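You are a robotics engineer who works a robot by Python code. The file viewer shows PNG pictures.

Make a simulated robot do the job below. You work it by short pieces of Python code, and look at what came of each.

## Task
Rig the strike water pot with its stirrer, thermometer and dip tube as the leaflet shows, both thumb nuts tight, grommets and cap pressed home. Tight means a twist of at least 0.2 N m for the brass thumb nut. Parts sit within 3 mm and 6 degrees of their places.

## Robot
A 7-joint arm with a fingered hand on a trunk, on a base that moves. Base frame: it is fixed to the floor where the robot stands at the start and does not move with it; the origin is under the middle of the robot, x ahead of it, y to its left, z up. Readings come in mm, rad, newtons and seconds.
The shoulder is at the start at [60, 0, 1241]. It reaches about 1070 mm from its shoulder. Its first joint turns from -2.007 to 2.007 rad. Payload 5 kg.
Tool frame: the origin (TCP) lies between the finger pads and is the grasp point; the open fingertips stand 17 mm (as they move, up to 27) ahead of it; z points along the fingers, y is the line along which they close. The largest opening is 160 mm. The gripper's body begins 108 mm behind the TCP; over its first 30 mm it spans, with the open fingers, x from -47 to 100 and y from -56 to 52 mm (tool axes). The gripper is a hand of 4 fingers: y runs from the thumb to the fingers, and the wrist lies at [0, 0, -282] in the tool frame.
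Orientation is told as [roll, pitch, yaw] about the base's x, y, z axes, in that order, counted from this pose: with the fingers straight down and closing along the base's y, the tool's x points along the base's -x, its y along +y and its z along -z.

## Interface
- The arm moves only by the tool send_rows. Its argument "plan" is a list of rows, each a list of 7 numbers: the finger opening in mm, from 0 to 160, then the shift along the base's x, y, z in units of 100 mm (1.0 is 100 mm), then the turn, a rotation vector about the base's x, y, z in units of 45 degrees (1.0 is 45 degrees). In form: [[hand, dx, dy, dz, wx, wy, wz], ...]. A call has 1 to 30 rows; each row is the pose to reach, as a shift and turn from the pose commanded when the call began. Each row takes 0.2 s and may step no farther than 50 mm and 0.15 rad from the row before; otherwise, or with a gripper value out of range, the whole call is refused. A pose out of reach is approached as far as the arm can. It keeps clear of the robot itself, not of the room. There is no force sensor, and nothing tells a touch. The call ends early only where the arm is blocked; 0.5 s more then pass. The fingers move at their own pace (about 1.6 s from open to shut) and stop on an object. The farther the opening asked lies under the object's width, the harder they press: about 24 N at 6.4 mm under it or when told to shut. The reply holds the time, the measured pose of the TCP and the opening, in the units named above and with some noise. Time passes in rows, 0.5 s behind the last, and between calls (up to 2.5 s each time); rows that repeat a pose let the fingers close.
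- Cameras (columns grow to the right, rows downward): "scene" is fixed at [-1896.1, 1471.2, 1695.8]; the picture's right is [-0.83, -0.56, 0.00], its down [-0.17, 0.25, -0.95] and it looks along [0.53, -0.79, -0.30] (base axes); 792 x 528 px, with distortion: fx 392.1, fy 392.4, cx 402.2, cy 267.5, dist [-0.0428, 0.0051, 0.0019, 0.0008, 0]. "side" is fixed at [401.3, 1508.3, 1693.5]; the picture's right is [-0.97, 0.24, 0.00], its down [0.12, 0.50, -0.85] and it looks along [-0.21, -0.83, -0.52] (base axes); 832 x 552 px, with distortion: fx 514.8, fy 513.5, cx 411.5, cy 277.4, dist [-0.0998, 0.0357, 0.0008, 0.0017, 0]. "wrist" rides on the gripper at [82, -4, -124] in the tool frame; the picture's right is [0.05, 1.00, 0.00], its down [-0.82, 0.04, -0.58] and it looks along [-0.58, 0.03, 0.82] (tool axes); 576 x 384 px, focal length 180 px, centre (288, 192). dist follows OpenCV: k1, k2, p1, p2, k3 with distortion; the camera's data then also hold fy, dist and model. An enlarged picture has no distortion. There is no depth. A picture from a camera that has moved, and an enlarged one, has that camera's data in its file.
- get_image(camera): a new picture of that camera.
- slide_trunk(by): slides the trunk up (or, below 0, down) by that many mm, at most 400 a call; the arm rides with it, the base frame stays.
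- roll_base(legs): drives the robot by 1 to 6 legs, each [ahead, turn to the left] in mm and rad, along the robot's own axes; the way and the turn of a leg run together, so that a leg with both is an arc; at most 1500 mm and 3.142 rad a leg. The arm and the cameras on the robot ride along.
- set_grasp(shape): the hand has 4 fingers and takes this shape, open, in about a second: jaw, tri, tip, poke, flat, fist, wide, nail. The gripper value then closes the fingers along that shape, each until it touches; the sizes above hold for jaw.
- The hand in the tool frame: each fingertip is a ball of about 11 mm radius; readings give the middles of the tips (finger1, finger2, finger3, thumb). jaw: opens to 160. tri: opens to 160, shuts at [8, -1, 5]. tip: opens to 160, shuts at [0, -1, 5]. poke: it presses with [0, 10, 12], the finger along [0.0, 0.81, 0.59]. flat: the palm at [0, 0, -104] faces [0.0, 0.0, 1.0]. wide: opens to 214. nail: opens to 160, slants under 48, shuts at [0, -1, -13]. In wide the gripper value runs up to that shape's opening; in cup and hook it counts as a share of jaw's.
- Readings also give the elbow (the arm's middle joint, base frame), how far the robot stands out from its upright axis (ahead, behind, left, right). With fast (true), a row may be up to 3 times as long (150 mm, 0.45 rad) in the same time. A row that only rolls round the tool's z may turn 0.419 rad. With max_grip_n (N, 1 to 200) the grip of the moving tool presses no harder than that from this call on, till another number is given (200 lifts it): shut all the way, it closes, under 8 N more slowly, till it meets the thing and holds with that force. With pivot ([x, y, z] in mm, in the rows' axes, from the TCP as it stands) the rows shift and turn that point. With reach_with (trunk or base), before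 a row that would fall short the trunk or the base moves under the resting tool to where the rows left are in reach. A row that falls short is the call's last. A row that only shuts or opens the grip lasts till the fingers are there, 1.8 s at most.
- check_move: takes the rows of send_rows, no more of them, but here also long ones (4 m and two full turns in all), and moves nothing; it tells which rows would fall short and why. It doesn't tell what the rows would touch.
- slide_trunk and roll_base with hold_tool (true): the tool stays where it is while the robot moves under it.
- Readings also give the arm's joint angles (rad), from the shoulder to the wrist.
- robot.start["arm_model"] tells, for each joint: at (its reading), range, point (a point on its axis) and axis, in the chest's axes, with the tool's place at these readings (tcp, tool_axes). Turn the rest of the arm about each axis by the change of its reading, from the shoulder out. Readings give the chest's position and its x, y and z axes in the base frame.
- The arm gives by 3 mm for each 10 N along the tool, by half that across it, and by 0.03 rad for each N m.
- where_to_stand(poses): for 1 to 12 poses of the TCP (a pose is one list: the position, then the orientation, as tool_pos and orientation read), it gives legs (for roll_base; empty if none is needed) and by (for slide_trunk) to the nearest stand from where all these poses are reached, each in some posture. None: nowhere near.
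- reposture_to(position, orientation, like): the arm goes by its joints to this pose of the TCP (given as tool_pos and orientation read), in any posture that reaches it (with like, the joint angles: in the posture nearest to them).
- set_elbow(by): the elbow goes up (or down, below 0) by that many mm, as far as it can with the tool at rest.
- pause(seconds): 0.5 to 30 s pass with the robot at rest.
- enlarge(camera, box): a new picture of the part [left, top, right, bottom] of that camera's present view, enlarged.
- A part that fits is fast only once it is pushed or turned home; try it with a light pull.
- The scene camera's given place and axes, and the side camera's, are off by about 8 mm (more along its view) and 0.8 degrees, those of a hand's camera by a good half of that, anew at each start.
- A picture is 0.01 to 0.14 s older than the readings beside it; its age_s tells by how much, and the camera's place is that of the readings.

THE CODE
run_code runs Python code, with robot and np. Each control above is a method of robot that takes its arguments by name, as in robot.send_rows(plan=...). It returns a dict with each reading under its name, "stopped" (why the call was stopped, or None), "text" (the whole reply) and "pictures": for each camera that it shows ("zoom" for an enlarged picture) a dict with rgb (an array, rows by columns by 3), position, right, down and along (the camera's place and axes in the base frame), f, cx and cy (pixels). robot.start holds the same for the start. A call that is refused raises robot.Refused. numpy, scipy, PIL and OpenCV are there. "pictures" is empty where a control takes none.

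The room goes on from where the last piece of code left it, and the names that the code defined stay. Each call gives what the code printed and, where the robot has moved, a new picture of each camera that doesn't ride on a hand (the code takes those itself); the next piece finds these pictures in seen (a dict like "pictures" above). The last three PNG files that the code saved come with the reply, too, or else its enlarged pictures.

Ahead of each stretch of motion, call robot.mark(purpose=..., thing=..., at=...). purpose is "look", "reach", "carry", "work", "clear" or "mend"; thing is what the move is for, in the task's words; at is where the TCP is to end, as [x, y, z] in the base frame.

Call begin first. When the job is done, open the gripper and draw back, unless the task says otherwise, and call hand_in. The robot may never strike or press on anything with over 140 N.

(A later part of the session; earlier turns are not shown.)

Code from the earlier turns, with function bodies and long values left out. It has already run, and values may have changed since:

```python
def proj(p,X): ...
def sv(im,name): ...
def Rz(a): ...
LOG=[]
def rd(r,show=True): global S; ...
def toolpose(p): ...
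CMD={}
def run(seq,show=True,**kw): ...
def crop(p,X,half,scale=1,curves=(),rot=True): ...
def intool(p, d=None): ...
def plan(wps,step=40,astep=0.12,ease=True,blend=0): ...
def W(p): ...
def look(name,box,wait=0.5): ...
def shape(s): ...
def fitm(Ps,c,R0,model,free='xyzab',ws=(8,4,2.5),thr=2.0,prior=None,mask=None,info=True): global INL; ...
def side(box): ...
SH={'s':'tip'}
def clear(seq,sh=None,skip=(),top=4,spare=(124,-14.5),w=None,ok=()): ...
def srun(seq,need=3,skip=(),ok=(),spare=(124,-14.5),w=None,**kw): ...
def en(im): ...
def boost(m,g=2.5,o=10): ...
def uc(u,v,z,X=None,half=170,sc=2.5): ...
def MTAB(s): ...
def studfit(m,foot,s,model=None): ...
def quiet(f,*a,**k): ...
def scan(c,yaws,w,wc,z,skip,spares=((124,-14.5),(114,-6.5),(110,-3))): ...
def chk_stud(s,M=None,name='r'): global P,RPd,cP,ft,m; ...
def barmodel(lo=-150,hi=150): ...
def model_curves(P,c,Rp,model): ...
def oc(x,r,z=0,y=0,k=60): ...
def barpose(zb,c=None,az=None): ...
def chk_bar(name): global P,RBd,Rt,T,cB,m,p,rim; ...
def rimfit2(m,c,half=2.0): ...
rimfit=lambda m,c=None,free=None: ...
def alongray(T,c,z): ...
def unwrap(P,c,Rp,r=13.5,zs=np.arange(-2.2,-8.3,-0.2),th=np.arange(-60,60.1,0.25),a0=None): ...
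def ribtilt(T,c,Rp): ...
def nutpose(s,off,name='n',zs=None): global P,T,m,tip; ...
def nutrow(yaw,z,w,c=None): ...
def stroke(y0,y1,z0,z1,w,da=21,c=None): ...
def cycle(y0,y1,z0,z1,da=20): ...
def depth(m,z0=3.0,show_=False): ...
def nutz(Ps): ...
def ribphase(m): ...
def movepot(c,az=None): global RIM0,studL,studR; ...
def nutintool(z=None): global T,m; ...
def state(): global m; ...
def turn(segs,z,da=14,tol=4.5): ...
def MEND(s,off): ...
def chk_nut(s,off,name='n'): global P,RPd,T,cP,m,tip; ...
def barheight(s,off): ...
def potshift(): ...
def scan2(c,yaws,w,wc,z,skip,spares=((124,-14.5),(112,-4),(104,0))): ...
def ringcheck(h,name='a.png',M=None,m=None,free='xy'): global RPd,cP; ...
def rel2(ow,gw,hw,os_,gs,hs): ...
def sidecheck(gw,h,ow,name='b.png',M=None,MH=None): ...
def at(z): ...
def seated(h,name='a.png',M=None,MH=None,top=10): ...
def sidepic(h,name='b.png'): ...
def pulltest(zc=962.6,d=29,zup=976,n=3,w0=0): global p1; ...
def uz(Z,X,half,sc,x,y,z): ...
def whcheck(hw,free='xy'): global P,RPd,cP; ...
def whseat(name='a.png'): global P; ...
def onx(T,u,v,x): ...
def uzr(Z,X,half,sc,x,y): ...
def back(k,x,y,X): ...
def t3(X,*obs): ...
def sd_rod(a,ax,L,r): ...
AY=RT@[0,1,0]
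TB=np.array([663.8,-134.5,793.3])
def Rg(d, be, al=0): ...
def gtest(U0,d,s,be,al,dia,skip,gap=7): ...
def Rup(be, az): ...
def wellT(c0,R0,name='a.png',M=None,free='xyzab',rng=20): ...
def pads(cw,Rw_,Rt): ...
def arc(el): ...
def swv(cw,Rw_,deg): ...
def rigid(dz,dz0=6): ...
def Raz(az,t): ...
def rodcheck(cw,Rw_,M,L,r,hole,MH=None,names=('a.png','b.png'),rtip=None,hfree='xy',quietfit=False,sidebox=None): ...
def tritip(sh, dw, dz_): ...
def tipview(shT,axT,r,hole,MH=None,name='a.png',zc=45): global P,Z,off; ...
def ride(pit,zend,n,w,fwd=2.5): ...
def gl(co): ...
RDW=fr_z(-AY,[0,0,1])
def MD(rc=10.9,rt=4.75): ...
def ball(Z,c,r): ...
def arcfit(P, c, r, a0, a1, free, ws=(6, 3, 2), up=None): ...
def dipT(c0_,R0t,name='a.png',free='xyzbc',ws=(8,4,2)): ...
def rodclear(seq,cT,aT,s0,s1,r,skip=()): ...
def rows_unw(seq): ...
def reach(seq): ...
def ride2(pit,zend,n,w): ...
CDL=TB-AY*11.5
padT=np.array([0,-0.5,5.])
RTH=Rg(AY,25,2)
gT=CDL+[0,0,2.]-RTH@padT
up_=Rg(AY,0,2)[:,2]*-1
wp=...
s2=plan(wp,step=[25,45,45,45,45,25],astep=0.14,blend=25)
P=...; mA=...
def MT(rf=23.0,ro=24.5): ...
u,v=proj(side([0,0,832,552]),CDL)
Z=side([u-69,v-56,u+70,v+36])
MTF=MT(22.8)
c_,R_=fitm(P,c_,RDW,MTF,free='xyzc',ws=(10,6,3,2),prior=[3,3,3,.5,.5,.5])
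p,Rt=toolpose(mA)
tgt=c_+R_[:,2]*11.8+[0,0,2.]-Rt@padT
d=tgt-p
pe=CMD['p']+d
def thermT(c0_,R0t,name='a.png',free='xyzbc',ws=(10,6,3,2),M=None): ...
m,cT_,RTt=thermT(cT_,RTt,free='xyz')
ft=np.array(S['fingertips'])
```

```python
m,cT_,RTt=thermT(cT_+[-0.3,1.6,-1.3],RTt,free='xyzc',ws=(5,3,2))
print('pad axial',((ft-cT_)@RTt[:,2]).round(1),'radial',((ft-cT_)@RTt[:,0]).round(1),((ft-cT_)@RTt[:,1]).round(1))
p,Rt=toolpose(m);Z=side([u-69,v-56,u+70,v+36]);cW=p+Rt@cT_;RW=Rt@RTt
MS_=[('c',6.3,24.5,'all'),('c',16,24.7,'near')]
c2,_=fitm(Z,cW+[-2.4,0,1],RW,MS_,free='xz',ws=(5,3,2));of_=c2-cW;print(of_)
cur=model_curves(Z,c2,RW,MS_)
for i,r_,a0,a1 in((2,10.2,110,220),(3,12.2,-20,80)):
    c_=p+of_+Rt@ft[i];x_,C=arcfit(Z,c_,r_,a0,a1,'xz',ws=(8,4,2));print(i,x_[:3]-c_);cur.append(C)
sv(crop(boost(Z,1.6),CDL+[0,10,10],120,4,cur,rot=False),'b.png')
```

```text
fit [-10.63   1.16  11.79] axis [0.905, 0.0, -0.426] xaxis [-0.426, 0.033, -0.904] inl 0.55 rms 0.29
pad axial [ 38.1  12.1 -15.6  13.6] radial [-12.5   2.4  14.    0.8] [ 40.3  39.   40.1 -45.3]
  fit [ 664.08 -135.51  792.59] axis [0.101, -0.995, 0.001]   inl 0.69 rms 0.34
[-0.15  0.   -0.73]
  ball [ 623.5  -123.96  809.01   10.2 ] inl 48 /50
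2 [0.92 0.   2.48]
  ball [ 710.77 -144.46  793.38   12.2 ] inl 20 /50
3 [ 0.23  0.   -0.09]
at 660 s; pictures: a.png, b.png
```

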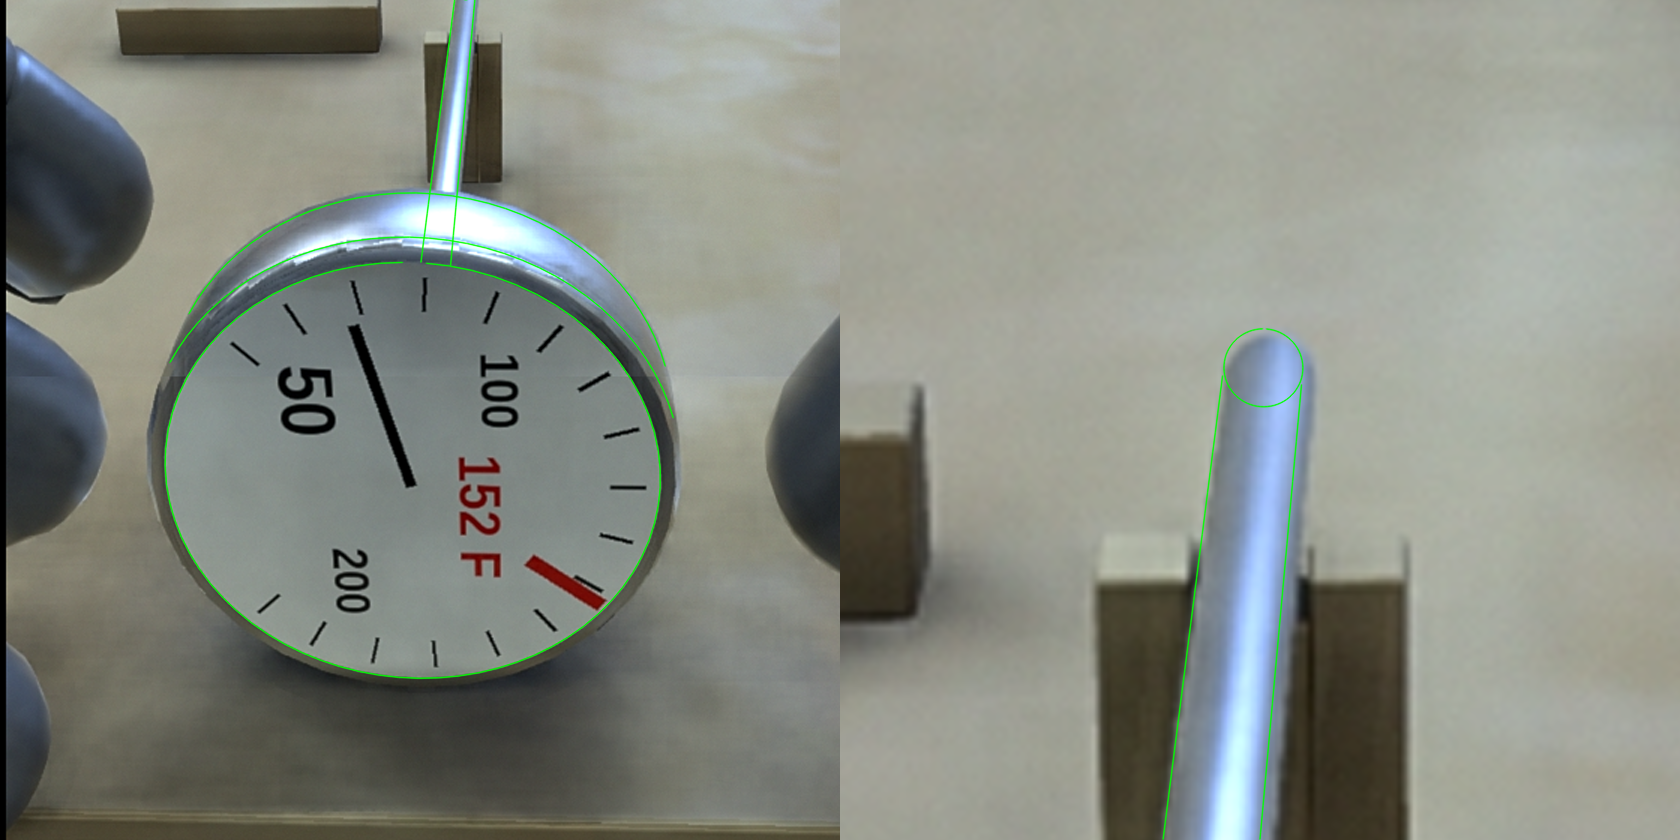

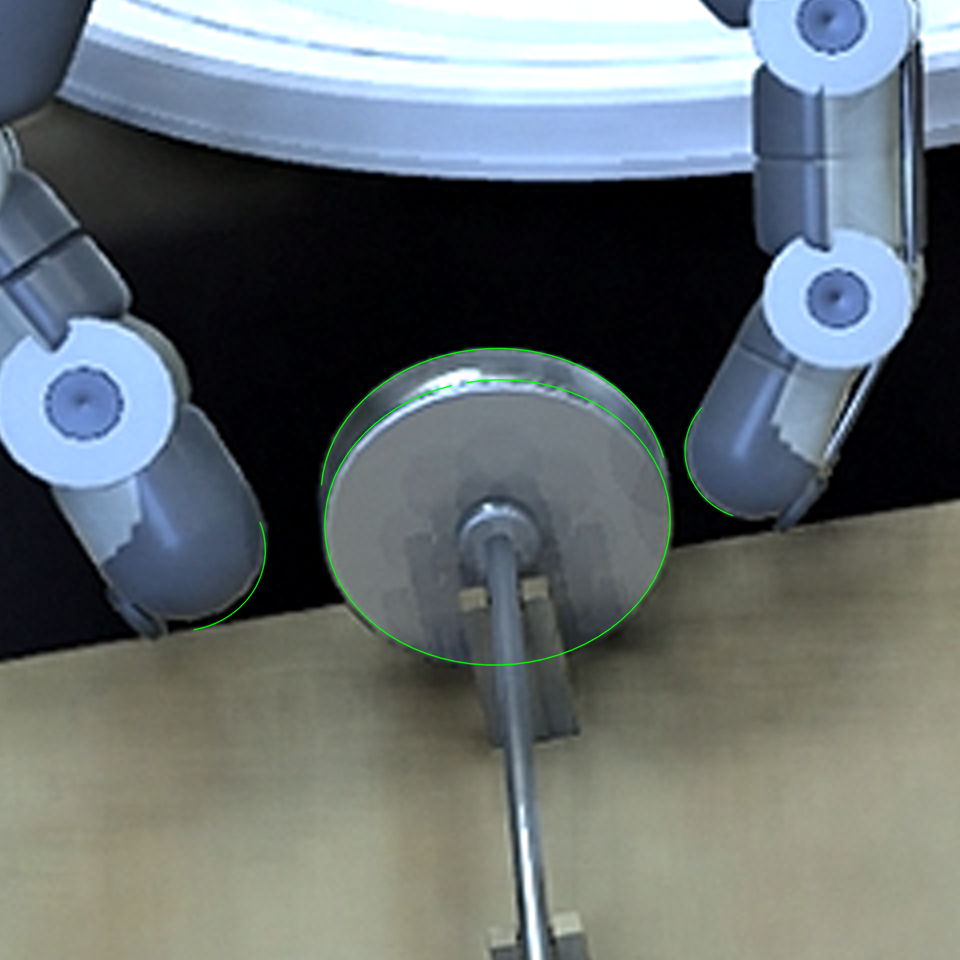

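```python
pe=CMD['p']+AY*2.6+[0,0,-1.0]+RTH[:,1]*0.8
run([(pe,RTH,56.),(pe,RTH,56.),(pe,RTH,0.)],max_grip_n=16)
ft=np.array(S['fingertips']);print(ft)
m,cT_,RTt=thermT(cT_+RTH.T@(-AY*2.6+[0,0,1.0])+[0,0,0],RTt,free='xyzc',ws=(8,5,3,2))
print('pad axial',((ft-cT_)@RTt[:,2]).round(1),'radial',((ft-cT_)@RTt[:,0]).round(1),((ft-cT_)@RTt[:,1]).round(1))
Z=side([u-69,v-56,u+70,v+36]);sv(crop(boost(Z,1.6),CDL+[0,10,10],120,4,[],rot=False),'b.png')
```

```text
t 661.6 pos [668.1, -148.6, 798.8] ori [0.037, -0.44, 1.656] w 41.5 q [0.787, 1.388, -0.506, 0.668, 0.171, 1.881, 1.555]  
 cam-tool [ 666.73 -147.57  799.79] err [0.01 0.32 0.14] rot err mrad [ 2.74 -2.72  0.92]
[[ 30.   23.8   5.8]
 [  0.2  35.7   5.8]
 [-29.3  24.4   6.7]
 [ -0.1 -36.4   3.9]]
  fit [-7.25  0.78  7.21] axis [0.905, 0.005, -0.426] xaxis [-0.426, 0.031, -0.904] inl 0.34 rms 0.41
pad axial [ 34.4   7.5 -19.6   7.7] radial [-13.9  -0.8  10.6  -1.2] [ 23.3  34.9  23.4 -37.2]
at 662 s; pictures: scene, side, a.png, b.png
```

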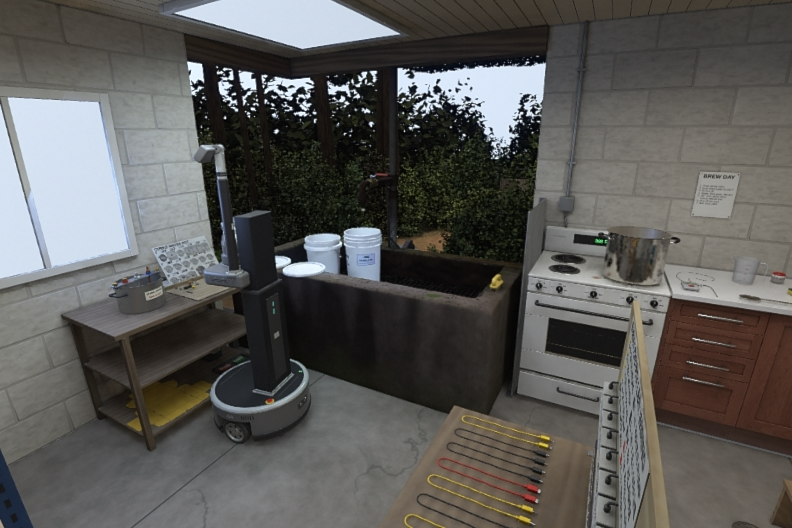

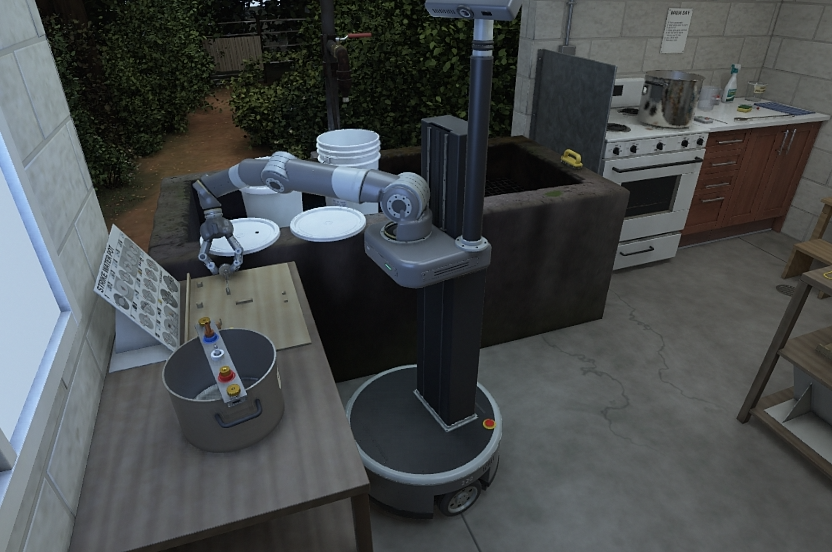

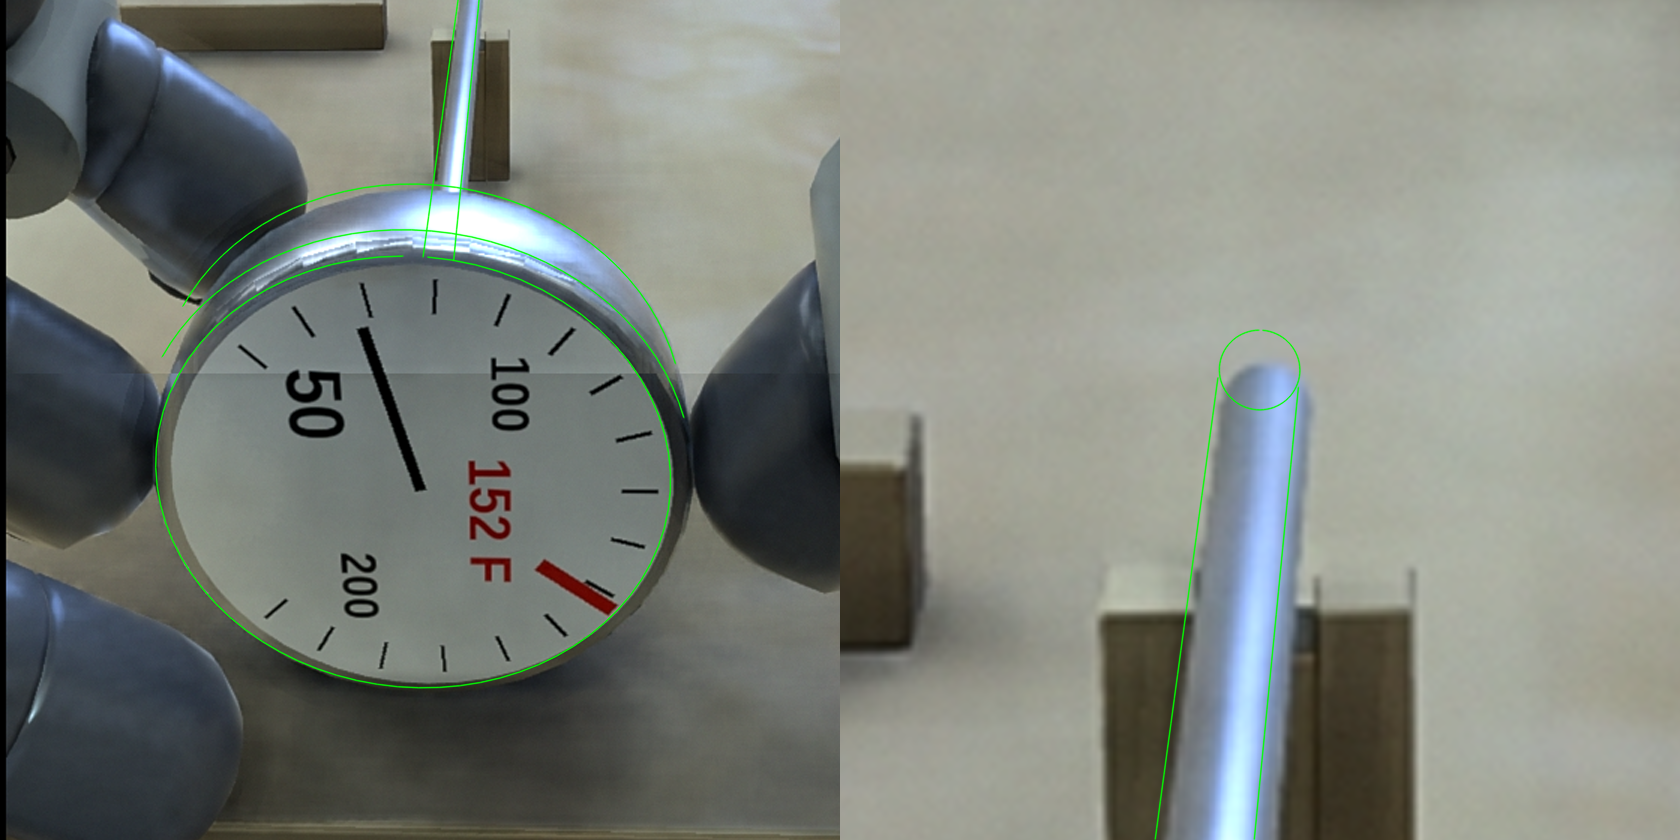

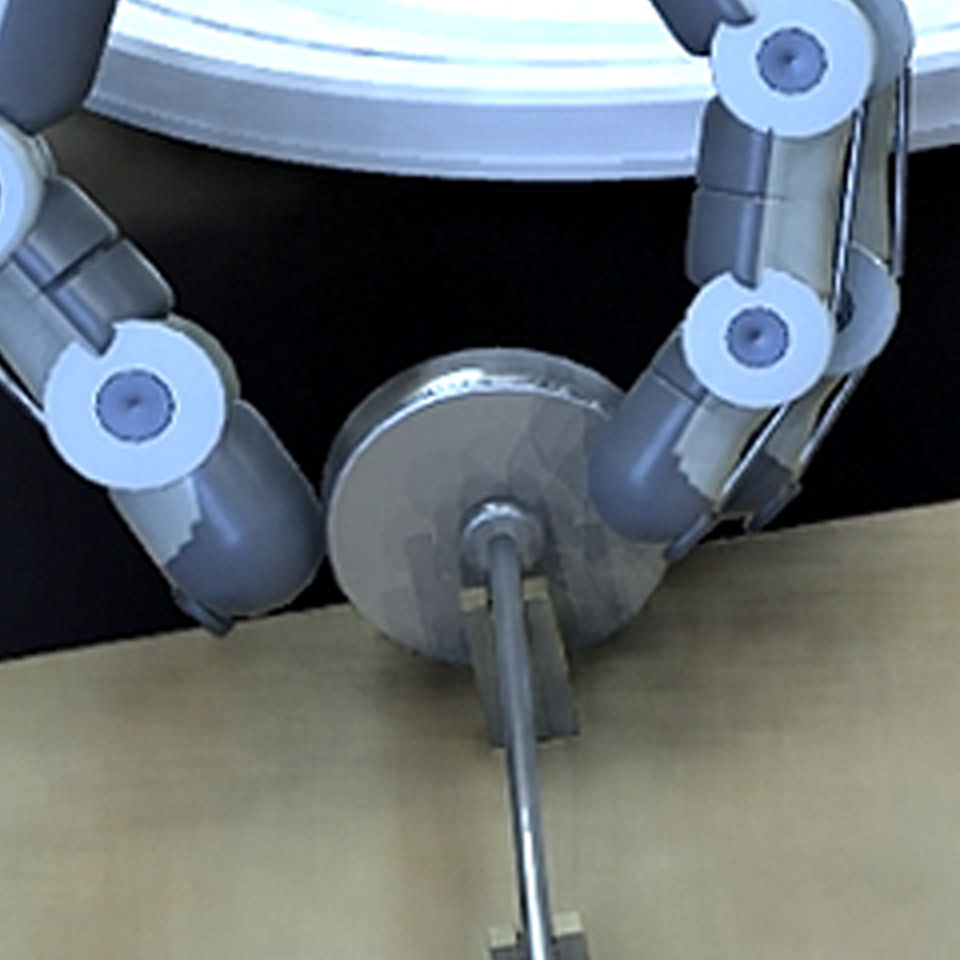

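```python
robot.mark(purpose='carry',thing='thermometer',at=[592,612,985])
pG=CMD['p'].copy()
run([(pG+[0,0,h_],RTH,0.) for h_ in (1.2,2.8,5,8,12,18,25,31,35)])
ft=np.array(S['fingertips']);print(ft)
def facefit(T,c0_,R0t,rf=22.8):
    # find the white face by its own outline: start from the bright disc
    best=None
    for dy in(-1.5,0,1.5):
        for dx in(-2,0,2):
            c_,R_=fitm(T,c0_+[dx,dy,0],R0t,[('c',17,rf,'all')],free='xyz',ws=(10,5,2),info=False)
            if best is None or INL>best[0]: best=(INL,c_)
    return best[1]
m=look('t',[240,128,336,320],0);T=intool(m)
cT_=facefit(T,np.array([-8.7,0.3,11.2]),RTt)
m,cT_,RTt=thermT(cT_,RTt,free='xyzabc',ws=(4,3,2))
print('pad axial',((ft-cT_)@RTt[:,2]).round(1),'radial',((ft-cT_)@RTt[:,0]).round(1),((ft-cT_)@RTt[:,1]).round(1))
Z=side([u-69,v-56,u+70,v+36]);sv(crop(boost(Z,1.6),CDL+[0,50,45],160,3,[],rot=False),'b.png')
```

```text
t 663.9 pos [666.4, -150.2, 835.1] ori [0.034, -0.438, 1.658] w 21.4 q [0.78, 1.33, -0.515, 0.696, 0.138, 1.927, 1.534]  
 cam-tool [ 666.78 -148.93  833.75] err [ 0.07 -1.04 -0.91] rot err mrad [ 3.01 -1.69 -0.16]
[[ 30.9   6.2   5.8]
 [  0.6  19.5   5.7]
 [-30.3   7.3   6.6]
 [ -0.4 -32.9   4.1]]
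fit lost
fit lost
fit lost
fit lost
fit lost
fit lost
fit lost
  fit [-9.22  1.11 12.62] axis [0.899, 0.007, -0.437] xaxis [-0.437, 0.03, -0.899] inl 0.10 rms 0.33
pad axial [ 39.1  12.  -16.3  11.4] radial [-11.2   2.5  14.8   2.8] [  5.2  18.2   5.9 -34.2]
at 666 s; pictures: scene, side, a.png, b.png
```

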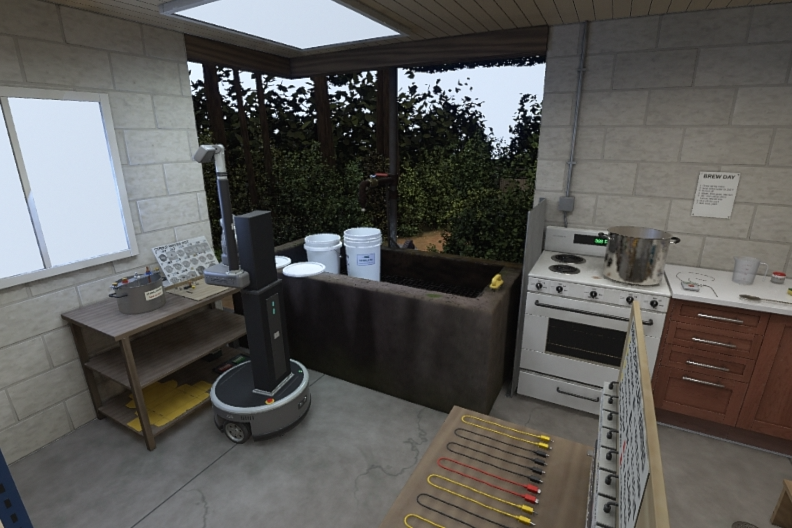

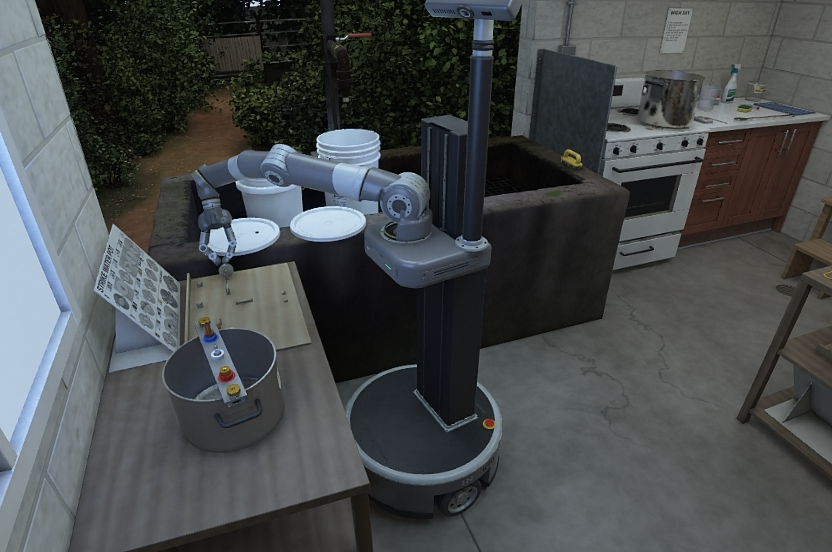

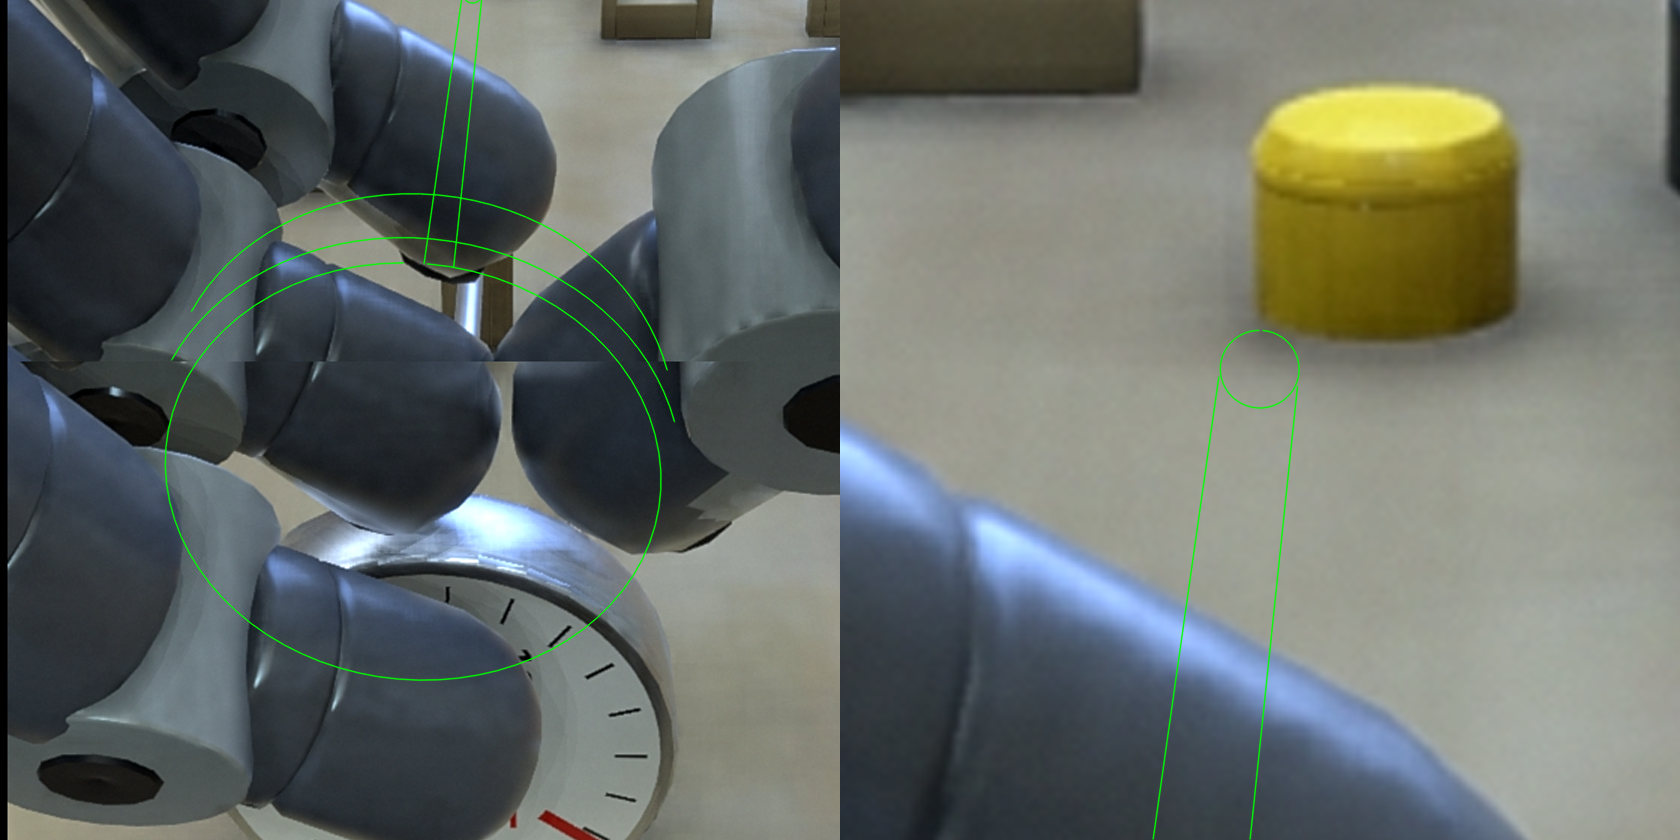

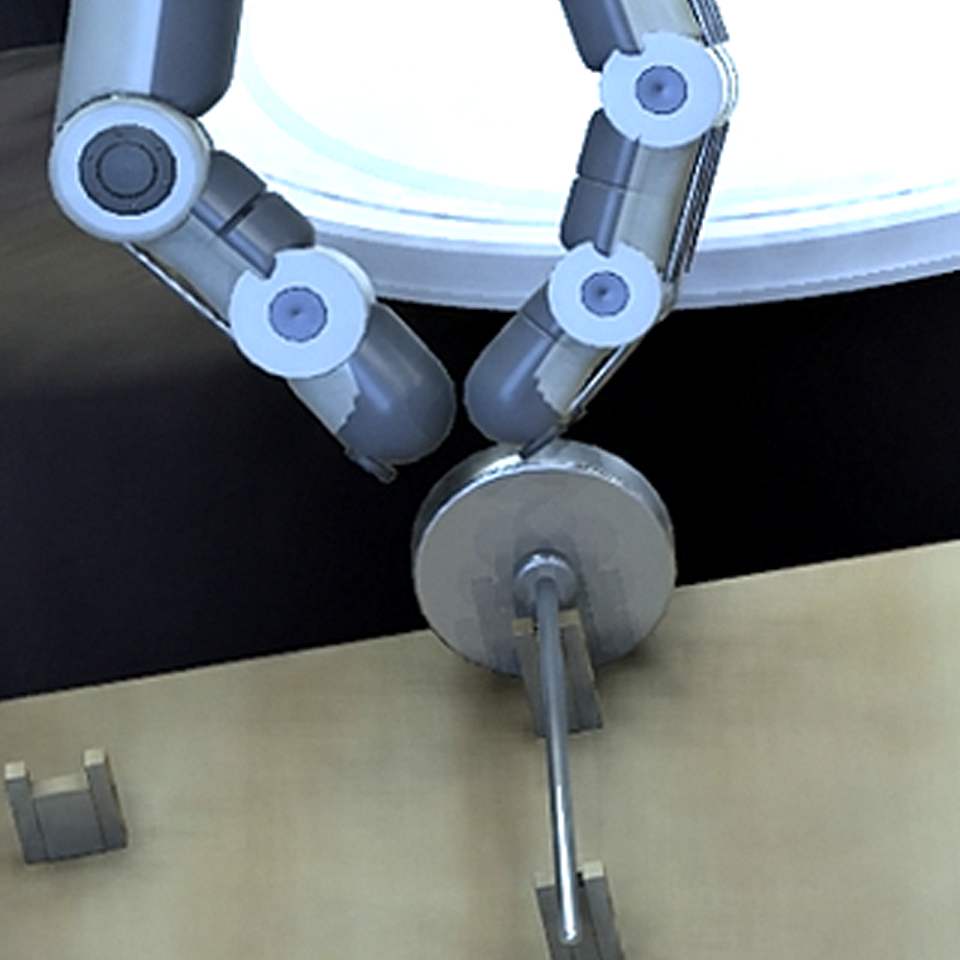

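```python
robot.mark(purpose='mend',thing='thermometer',at=pG.round(1).tolist())
if clear([(CMD['p'],CMD['R'],w) for w in (10.,40.,80.,160.)],sh='tip')>0.5:
    shape('tip');SH['s']='tip'
    m=look('t',[240,128,336,320],0);P=W(m);p,Rt=toolpose(m)
    c_=facefit(P,np.array([665.5,-135,793.3]),RDW)
    c_,R_=fitm(P,c_,RDW,MTF,free='xyzc',ws=(4,3,2),prior=[3,3,3,.5,.5,.5])
    sv(crop(boost(P,1.5),c_-AY*5,260,2,model_curves(P,c_,R_,MTF+[('c',16,24.7,'near'),('c',6.5,24.7,'near')])),'a.png')
    print(Rt.T@(c_-p))
for r in LOG:
    ft=np.array(r['fingertips'])
    if abs(ft[0,1]-ft[1,1])>40 and 20<r['width']<70 and ft[1,2]>0 and ft[0,1]<120: print(r['clock'],r['width'],ft[[0,1,3]].tolist())
```

```text
clear: f2-dial 3.1@0, th-dial 4.7@0, f2-boss 22.5@0, th-boss 24.1@0
t 666.5 pos [666.2, -150.1, 834.7] ori [0.036, -0.437, 1.657] w 160.2 q [0.78, 1.332, -0.513, 0.696, 0.138, 1.929, 1.534]  
[[29.8, 117.6, -7.3], [0.3, 84.7, 7.2], [-30.3, 122.4, -12.4], [0.4, -88.7, 5.4]]
  fit [ 665.52 -134.63  793.05] axis [0.099, -0.995, 0.0] xaxis [0.0, 0.0, 1.0] inl 0.54 rms 0.32
[ 4.27 -1.62 42.6 ]
131.7 23.9 [[29.8, 106.8, -1.7], [0.0, 19.1, 5.7], [-0.3, -22.6, 2.9]]
133.3 23.0 [[29.5, 94.9, 4.0], [0.0, 19.1, 5.7], [-0.2, -23.0, 3.4]]
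137.8 22.5 [[29.5, 94.9, 4.0], [0.0, 19.1, 5.7], [-0.2, -24.0, 3.9]]
138.3 21.8 [[30.2, 97.0, 3.8], [0.1, 18.5, 5.6], [-0.2, -24.0, 3.9]]
139.8 21.8 [[29.5, 104.8, 0.3], [0.3, 19.5, 6.3], [-0.2, -24.0, 3.9]]
140.3 21.6 [[30.2, 109.0, -3.1], [0.3, 19.5, 6.3], [-0.2, -24.0, 3.9]]
141.4 21.9 [[29.9, 97.4, 3.0], [0.0, 19.9, 4.2], [-0.2, -24.0, 3.9]]
142.9 22.2 [[30.6, 111.3, -5.6], [0.2, 20.1, 6.9], [-0.2, -24.0, 3.9]]
145.2 21.9 [[30.6, 112.7, -4.9], [-0.3, 20.8, 5.6], [-0.2, -24.0, 3.9]]
153.8 23.3 [[30.2, 106.9, -1.2], [0.7, 18.2, 3.1], [0.2, -21.5, 2.8]]
154.9 22.7 [[30.5, 93.5, 4.1], [0.4, 18.3, 5.7], [-0.2, -22.7, 3.2]]
158.6 22.7 [[30.5, 93.5, 4.1], [0.4, 18.3, 5.7], [-0.2, -22.7, 3.2]]
159.1 22.7 [[30.5, 93.5, 4.1], [0.4, 18.3, 5.7], [-0.2, -22.7, 3.2]]
160.6 22.7 [[30.5, 93.5, 4.1], [0.4, 18.3, 5.7], [-0.2, -22.7, 3.2]]
162.3 22.7 [[30.5, 93.5, 4.1], [0.4, 18.3, 5.7], [-0.2, -22.7, 3.2]]
164.1 21.9 [[30.5, 93.5, 4.1], [0.4, 18.3, 5.7], [0.2, -23.7, 3.9]]
173.5 26.5 [[30.1, 102.9, 1.9], [-0.3, 16.4, 3.3], [-0.6, -23.8, 2.3]]
174.6 25.4 [[30.6, 95.6, 4.5], [-0.1, 18.5, 4.1], [0.6, -23.0, 2.9]]
179.5 24.9 [[30.6, 95.6, 4.5], [-0.1, 18.5, 4.1], [-0.4, -24.0, 3.1]]
180.0 24.9 [[30.6, 95.6, 4.5], [-0.1, 18.5, 4.1], [-0.4, -24.0, 3.1]]
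181.5 24.9 [[30.6, 95.6, 4.5], [-0.1, 18.5, 4.1], [-0.4, -24.0, 3.1]]
182.3 24.9 [[30.6, 95.6, 4.5], [-0.1, 18.5, 4.1], [-0.4, -24.0, 3.1]]
183.6 24.9 [[30.6, 95.6, 4.5], [-0.1, 18.5, 4.1], [-0.4, -24.0, 3.1]]
185.5 24.5 [[30.6, 95.6, 4.5], [0.5, 16.9, 3.9], [0.9, -24.4, 3.5]]
310.9 27.5 [[30.5, 107.4, -0.9], [0.0, 19.4, 4.6], [0.4, -23.0, 1.5]]
312.1 27.4 [[29.6, 95.1, 3.5], [0.0, 19.4, 4.6], [0.4, -23.0, 1.5]]
315.8 27.3 [[29.6, 95.1, 3.5], [0.0, 19.4, 4.6], [0.4, -23.0, 1.5]]
317.0 27.3 [[29.6, 95.1, 3.5], [0.0, 19.4, 4.6], [0.4, -23.0, 1.5]]
318.2 27.3 [[29.6, 95.1, 3.5], [-0.2, 18.1, 4.3], [0.4, -23.0, 1.5]]
319.1 27.2 [[29.6, 95.1, 3.5], [-0.2, 18.1, 4.3], [0.3, -23.7, 2.5]]
323.0 24.6 [[30.0, 109.0, -3.6], [-0.7, 17.4, 4.6], [0.4, -24.7, 3.3]]
325.5 23.6 [[29.3, 96.3, 5.2], [0.1, 19.0, 4.6], [-0.1, -23.3, 3.0]]
326.9 23.3 [[29.3, 96.3, 5.2], [0.2, 17.3, 5.1], [-0.1, -23.3, 3.0]]
332.6 23.7 [[29.5, 106.7, -1.0], [-0.5, 20.2, 5.2], [-0.1, -23.1, 2.8]]
334.7 23.3 [[29.9, 99.8, 3.1], [0.0, 19.2, 4.8], [-0.1, -23.1, 2.8]]
336.0 23.0 [[29.9, 99.8, 3.1], [0.0, 19.2, 4.8], [-0.1, -23.1, 2.8]]
341.7 25.6 [[30.6, 104.7, 0.1], [-0.4, 20.2, 5.6], [0.2, -23.1, 2.9]]
343.8 24.1 [[29.1, 102.7, 2.3], [-0.4, 20.2, 5.6], [0.1, -23.8, 3.3]]
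345.3 24.0 [[29.1, 102.7, 2.3], [-0.4, 20.2, 5.6], [0.1, -23.8, 3.3]]
350.7 24.0 [[30.2, 110.7, -2.6], [0.2, 15.2, 3.0], [0.2, -23.1, 3.6]]
352.9 22.3 [[30.4, 94.6, 3.7], [0.0, 13.4, 4.1], [0.2, -23.1, 3.6]]
354.2 22.2 [[30.8, 94.1, 5.6], [0.0, 13.4, 4.1], [0.2, -23.1, 3.6]]
361.3 23.1 [[30.5, 110.9, -3.8], [-0.2, 17.3, 5.3], [0.9, -24.7, 3.6]]
362.3 23.0 [[30.1, 94.2, 3.8], [-0.2, 18.9, 4.8], [-0.4, -23.7, 2.8]]
364.1 23.0 [[30.1, 94.2, 3.8], [-0.2, 18.9, 4.8], [-0.4, -23.7, 2.8]]
366.0 23.0 [[30.1, 94.2, 3.8], [-0.2, 18.9, 4.8], [-0.4, -23.7, 2.8]]
372.2 24.6 [[30.2, 107.7, -2.0], [0.1, 18.3, 4.6], [0.7, -23.2, 2.9]]
373.8 23.6 [[30.2, 98.1, 4.2], [0.3, 18.7, 4.9], [-0.1, -23.3, 2.2]]
375.5 23.6 [[30.2, 98.1, 4.2], [0.3, 18.7, 4.9], [-0.1, -23.3, 2.2]]
377.0 23.5 [[30.4, 96.7, 3.6], [0.3, 18.7, 4.9], [-0.1, -23.3, 2.2]]
382.7 23.4 [[29.7, 108.4, -3.2], [0.4, 19.3, 4.8], [0.9, -24.6, 3.8]]
384.1 22.7 [[30.6, 94.5, 3.3], [0.4, 19.3, 4.8], [0.9, -24.6, 3.8]]
385.4 22.2 [[30.6, 94.5, 3.3], [0.4, 19.3, 4.8], [-0.2, -23.0, 3.7]]
386.9 22.2 [[30.6, 94.5, 3.3], [0.4, 19.3, 4.8], [0.1, -22.7, 3.6]]
388.2 22.2 [[30.6, 94.5, 3.3], [0.4, 19.3, 4.8], [0.1, -22.7, 3.6]]
388.7 22.2 [[30.6, 94.5, 3.3], [0.4, 19.3, 4.8], [0.1, -22.7, 3.6]]
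398.7 26.2 [[29.9, 107.7, -1.1], [0.6, 19.8, 5.3], [0.5, -24.7, 1.9]]
399.9 26.1 [[29.9, 95.4, 3.3], [0.6, 19.8, 5.3], [0.5, -24.7, 1.9]]
405.0 25.9 [[29.9, 95.4, 3.3], [0.2, 18.1, 5.2], [0.5, -24.7, 1.9]]
406.4 25.9 [[29.9, 95.4, 3.3], [0.2, 18.1, 5.2], [0.5, -24.7, 1.9]]
408.0 24.6 [[29.9, 95.4, 3.3], [0.0, 18.9, 5.1], [-0.1, -24.3, 3.5]]
411.0 24.1 [[29.9, 113.6, -6.4], [-0.7, 18.2, 4.9], [-0.3, -23.2, 3.0]]
413.4 23.3 [[30.3, 98.6, 2.4], [-0.7, 18.2, 4.9], [-0.3, -23.2, 3.0]]
414.8 23.3 [[30.3, 98.6, 2.4], [-0.7, 18.2, 4.9], [-0.3, -23.2, 3.0]]
421.4 24.4 [[29.9, 107.1, -1.3], [-0.4, 18.5, 5.3], [-0.1, -24.0, 2.4]]
423.5 23.6 [[29.9, 107.1, -1.3], [-0.4, 18.5, 5.3], [-0.1, -24.0, 2.4]]
425.4 23.5 [[29.9, 107.1, -1.3], [-0.4, 18.5, 5.3], [-0.1, -24.0, 2.4]]
431.5 28.6 [[30.2, 119.4, -9.5], [-0.1, 20.5, 4.9], [-0.7, -24.9, 2.7]]
433.7 24.5 [[29.9, 95.1, 4.2], [0.0, 19.7, 4.9], [0.4, -22.9, 3.2]]
435.1 24.1 [[29.9, 95.1, 4.2], [-0.4, 18.0, 5.3], [-0.5, -23.5, 3.4]]
440.8 25.8 [[29.7, 117.9, -9.5], [0.0, 18.8, 4.5], [0.5, -23.3, 3.3]]
443.1 23.4 [[29.7, 96.4, 4.1], [0.0, 18.8, 4.5], [0.5, -23.3, 3.3]]
444.4 23.2 [[29.7, 96.4, 4.1], [0.0, 18.8, 4.5], [0.5, -23.3, 3.3]]
450.1 24.6 [[29.5, 112.1, -5.1], [0.7, 18.5, 5.4], [0.1, -23.1, 3.4]]
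452.4 23.8 [[30.0, 94.6, 3.8], [0.7, 18.5, 5.4], [0.1, -23.1, 3.4]]
453.7 23.6 [[30.0, 94.6, 3.8], [0.7, 18.5, 5.4], [0.1, -23.1, 3.4]]
459.6 23.9 [[30.2, 110.7, -3.7], [-0.1, 18.5, 4.7], [0.4, -22.5, 3.2]]
461.6 22.7 [[29.4, 95.4, 4.4], [-0.1, 18.5, 4.7], [0.4, -22.5, 3.2]]
463.0 22.7 [[29.4, 95.4, 4.4], [0.2, 17.8, 5.3], [-0.5, -24.1, 3.8]]
464.2 22.5 [[29.4, 95.4, 4.4], [0.2, 19.5, 5.0], [-0.2, -22.8, 3.1]]
465.5 22.6 [[29.4, 95.4, 4.4], [-0.2, 17.9, 5.3], [0.2, -23.9, 3.9]]
466.5 22.6 [[29.4, 95.4, 4.4], [0.3, 18.1, 4.9], [0.2, -23.9, 3.9]]
472.0 22.0 [[30.7, 104.0, 0.9], [-0.7, 19.4, 4.4], [-0.3, -22.7, 3.1]]
473.0 21.6 [[30.2, 105.5, -0.2], [0.4, 19.3, 5.9], [0.1, -23.1, 3.7]]
473.9 21.5 [[30.2, 105.5, -0.2], [0.3, 20.2, 6.0], [0.1, -23.1, 3.7]]
474.7 21.9 [[30.2, 105.5, -0.2], [0.3, 20.2, 6.0], [0.1, -23.7, 3.3]]
476.2 40.6 [[30.6, 119.8, -11.2], [-0.4, 30.4, 6.2], [-0.1, -32.6, 3.6]]
482.8 35.7 [[29.9, 117.9, -9.1], [-0.1, 28.8, 5.4], [-0.2, -31.1, 4.5]]
484.3 26.3 [[30.9, 113.2, -6.9], [0.2, 22.2, 4.4], [0.0, -25.3, 3.3]]
485.5 26.4 [[30.2, 99.6, 3.0], [-0.6, 22.2, 6.0], [0.0, -25.3, 3.3]]
488.9 26.3 [[29.9, 98.9, 3.2], [-0.6, 22.2, 6.0], [0.0, -25.3, 3.3]]
489.7 26.3 [[29.9, 98.9, 3.2], [-0.6, 22.2, 6.0], [0.0, -25.3, 3.3]]
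490.8 23.5 [[29.9, 98.9, 3.2], [0.5, 18.0, 4.7], [0.1, -22.1, 3.0]]
503.3 23.1 [[30.3, 117.7, -9.3], [0.2, 20.3, 6.3], [0.3, -25.0, 4.1]]
504.2 21.2 [[30.3, 111.0, -4.3], [-0.8, 20.2, 5.4], [0.0, -24.3, 4.2]]
510.8 25.6 [[30.4, 110.1, -3.0], [-0.8, 19.9, 6.5], [-0.2, -24.7, 3.3]]
514.5 25.6 [[30.0, 94.6, 4.9], [-0.8, 19.9, 6.5], [0.2, -25.2, 3.0]]
515.3 25.6 [[30.0, 94.6, 4.9], [-0.8, 19.9, 6.5], [0.2, -25.2, 3.0]]
523.8 26.4 [[29.8, 114.6, -5.3], [0.5, 22.0, 5.1], [0.0, -25.6, 3.8]]
524.5 24.9 [[29.9, 111.0, -4.0], [0.0, 21.4, 6.6], [-0.1, -23.8, 2.6]]
532.6 28.9 [[30.1, 105.3, -0.2], [-1.0, 22.0, 5.2], [0.1, -24.5, 3.5]]
537.2 28.5 [[30.1, 97.0, 4.4], [-1.0, 22.0, 5.2], [0.1, -24.5, 3.5]]
538.6 28.5 [[30.1, 97.0, 4.4], [-1.0, 22.0, 5.2], [0.1, -24.5, 3.5]]
539.5 28.5 [[30.1, 97.0, 4.4], [-1.0, 22.0, 5.2], [0.1, -24.5, 3.5]]
552.6 20.6 [[30.0, 113.8, -5.8], [0.4, 19.2, 6.3], [-1.3, -23.6, 3.8]]
at 667 s; pictures: scene, side, a.png
```

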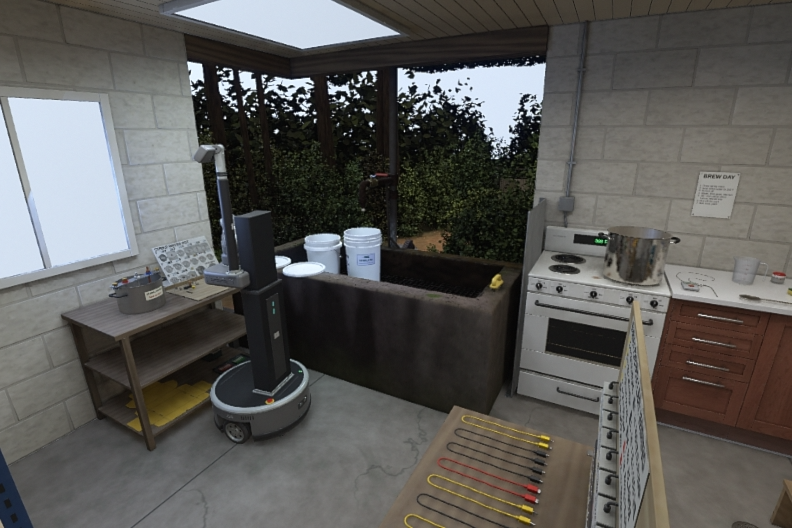

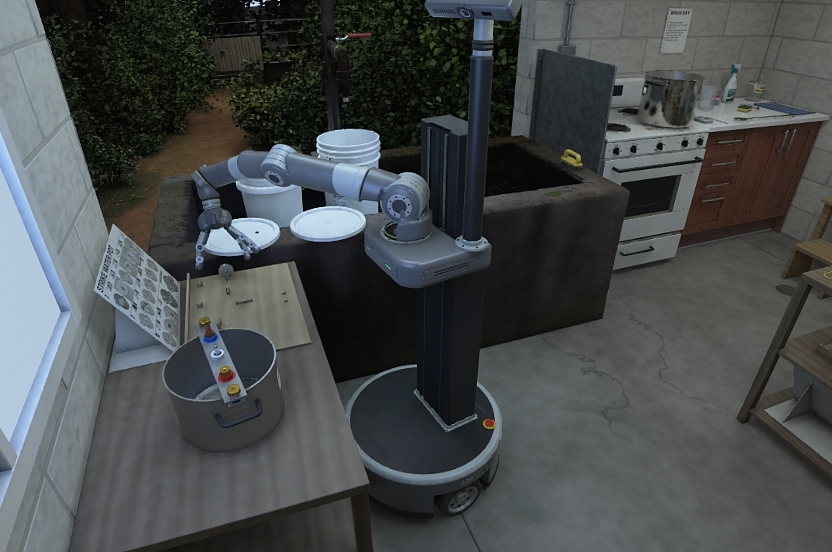

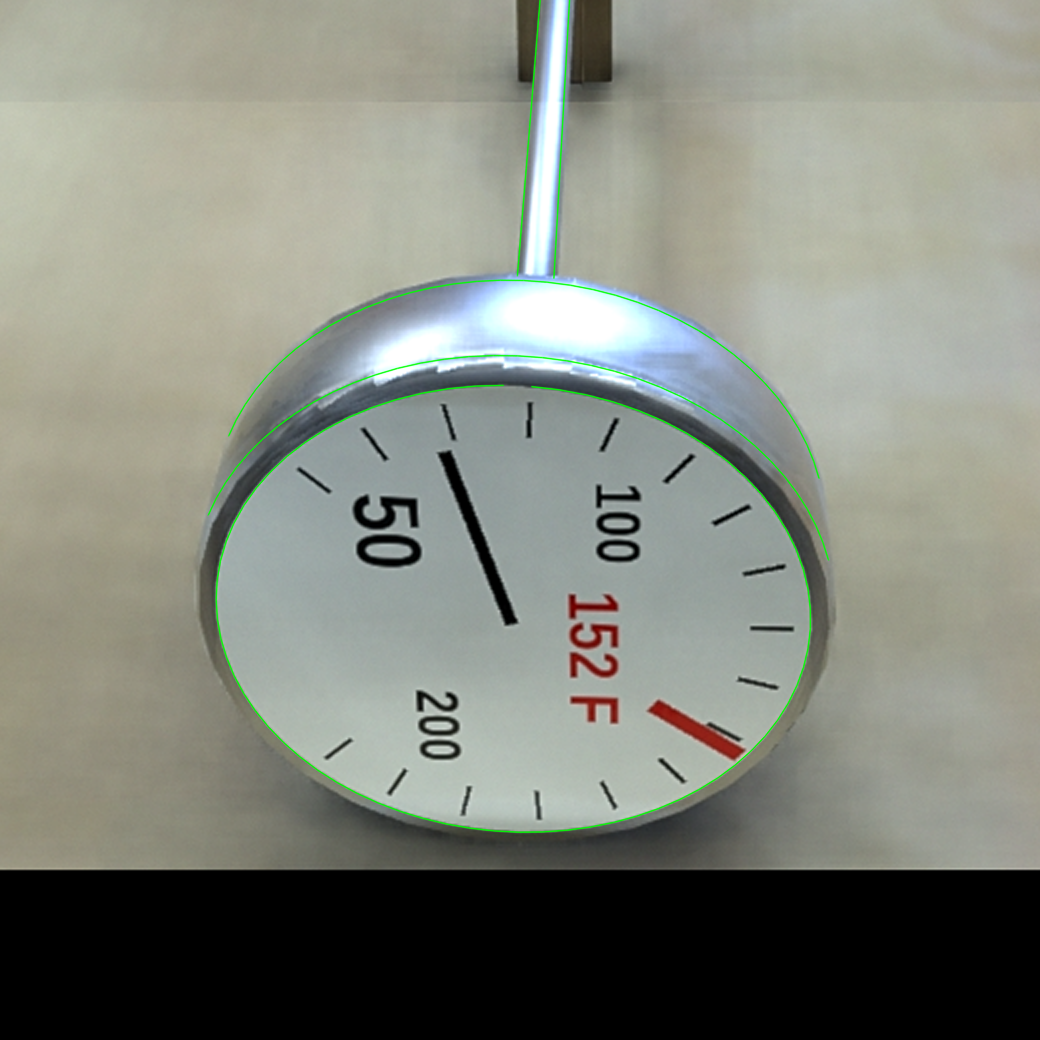

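```python
pG2=pG+RTH[:,1]*1.4+[0,0,-1.0]
seq=[(CMD['p']+RTH[:,1]*0.5+[0,0,-2],RTH,60.),(pG2+[0,0,28],RTH,60.),(pG2+[0,0,22],RTH,60.),(pG2+[0,0,15],RTH,60.),(pG2+[0,0,8],RTH,60.),(pG2+[0,0,3],RTH,60.),(pG2,RTH,60.)]
clear(seq[-1:],spare=(95,4),skip=('dial',),w=48.)
srun(seq,need=2.5,skip=('dial',))
ft=np.array(S['fingertips']);print(ft)
m=look('t',[240,128,336,320],0);T=intool(m)
cT_=facefit(T,np.array([-8.7,-1,10.5]),RTt0:=Rt.T@R_)
m,cT_,RTt=thermT(cT_,RTt0,free='xyzc',ws=(4,3,2))
print('pad axial',((ft-cT_)@RTt[:,2]).round(1),'radial',((ft-cT_)@RTt[:,0]).round(1),((ft-cT_)@RTt[:,1]).round(1))
p,Rt=toolpose(m);Z=side([u-69,v-56,u+70,v+36]);cW=p+Rt@cT_;RW=Rt@RTt
c2,_=fitm(Z,np.array([664.08,-135.51,792.59]),RW,MS_,free='xz',ws=(4,3,2));of_=c2-cW;print(of_)
cur=model_curves(Z,c2,RW,MS_)
for i,r_,a0,a1 in((1,10.2,110,220),(3,12.2,-20,80)):
    c_=p+of_+Rt@ft[i];x_,C=arcfit(Z,c_+[0,0,1.5],r_,a0,a1,'xz',ws=(8,4,2));print(i,x_[:3]-c_);cur.append(C)
sv(crop(boost(Z,1.6),CDL+[0,10,10],120,4,cur,rot=False),'b.png')
```

```text
clear: f1-board 6.7@0, f1-table 12.1@0, th-board 13.2@0, f2-board 14.9@0
  clear: th-board 13.0@6, f2-board 15.1@6, th-table 19.0@6, f2-table 21.1@6
t 668.4 pos [664.8, -148.0, 798.6] ori [0.036, -0.437, 1.657] w 67.3 q [0.787, 1.386, -0.504, 0.677, 0.171, 1.874, 1.553]  
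 cam-tool [ 666.11 -148.26  797.04] err [ 0.78 -0.24 -1.66] rot err mrad [ 3.81 -2.06 -0.13]
[[ 29.8 124.3 -14.3]
 [ -0.1  41.    5.5]
 [-30.2 124.3 -14.4]
 [  0.3 -48.8   3.7]]
fit lost
  fit [-9.77 -1.18  9.89] axis [0.905, 0.003, -0.425] xaxis [-0.425, 0.033, -0.905] inl 0.57 rms 0.25
pad axial [46.5 10.7 -7.8 11.6] radial [ 9.3  1.3 34.8 -0.3] [125.1  42.1 124.4 -47.7]
  fit [ 663.93 -135.51  792.48] axis [0.098, -0.995, -0.001]   inl 0.65 rms 0.31
[-1.88 -0.33  0.27]
  ball [ 623.85 -150.33  794.71   10.2 ] inl 48 /50
1 [0.8 0.  1. ]
  ball [ 712.38 -142.38  793.86   12.2 ] inl 39 /50
3 [-0.13  0.    1.61]
at 669 s; pictures: scene, side, a.png, b.png
```

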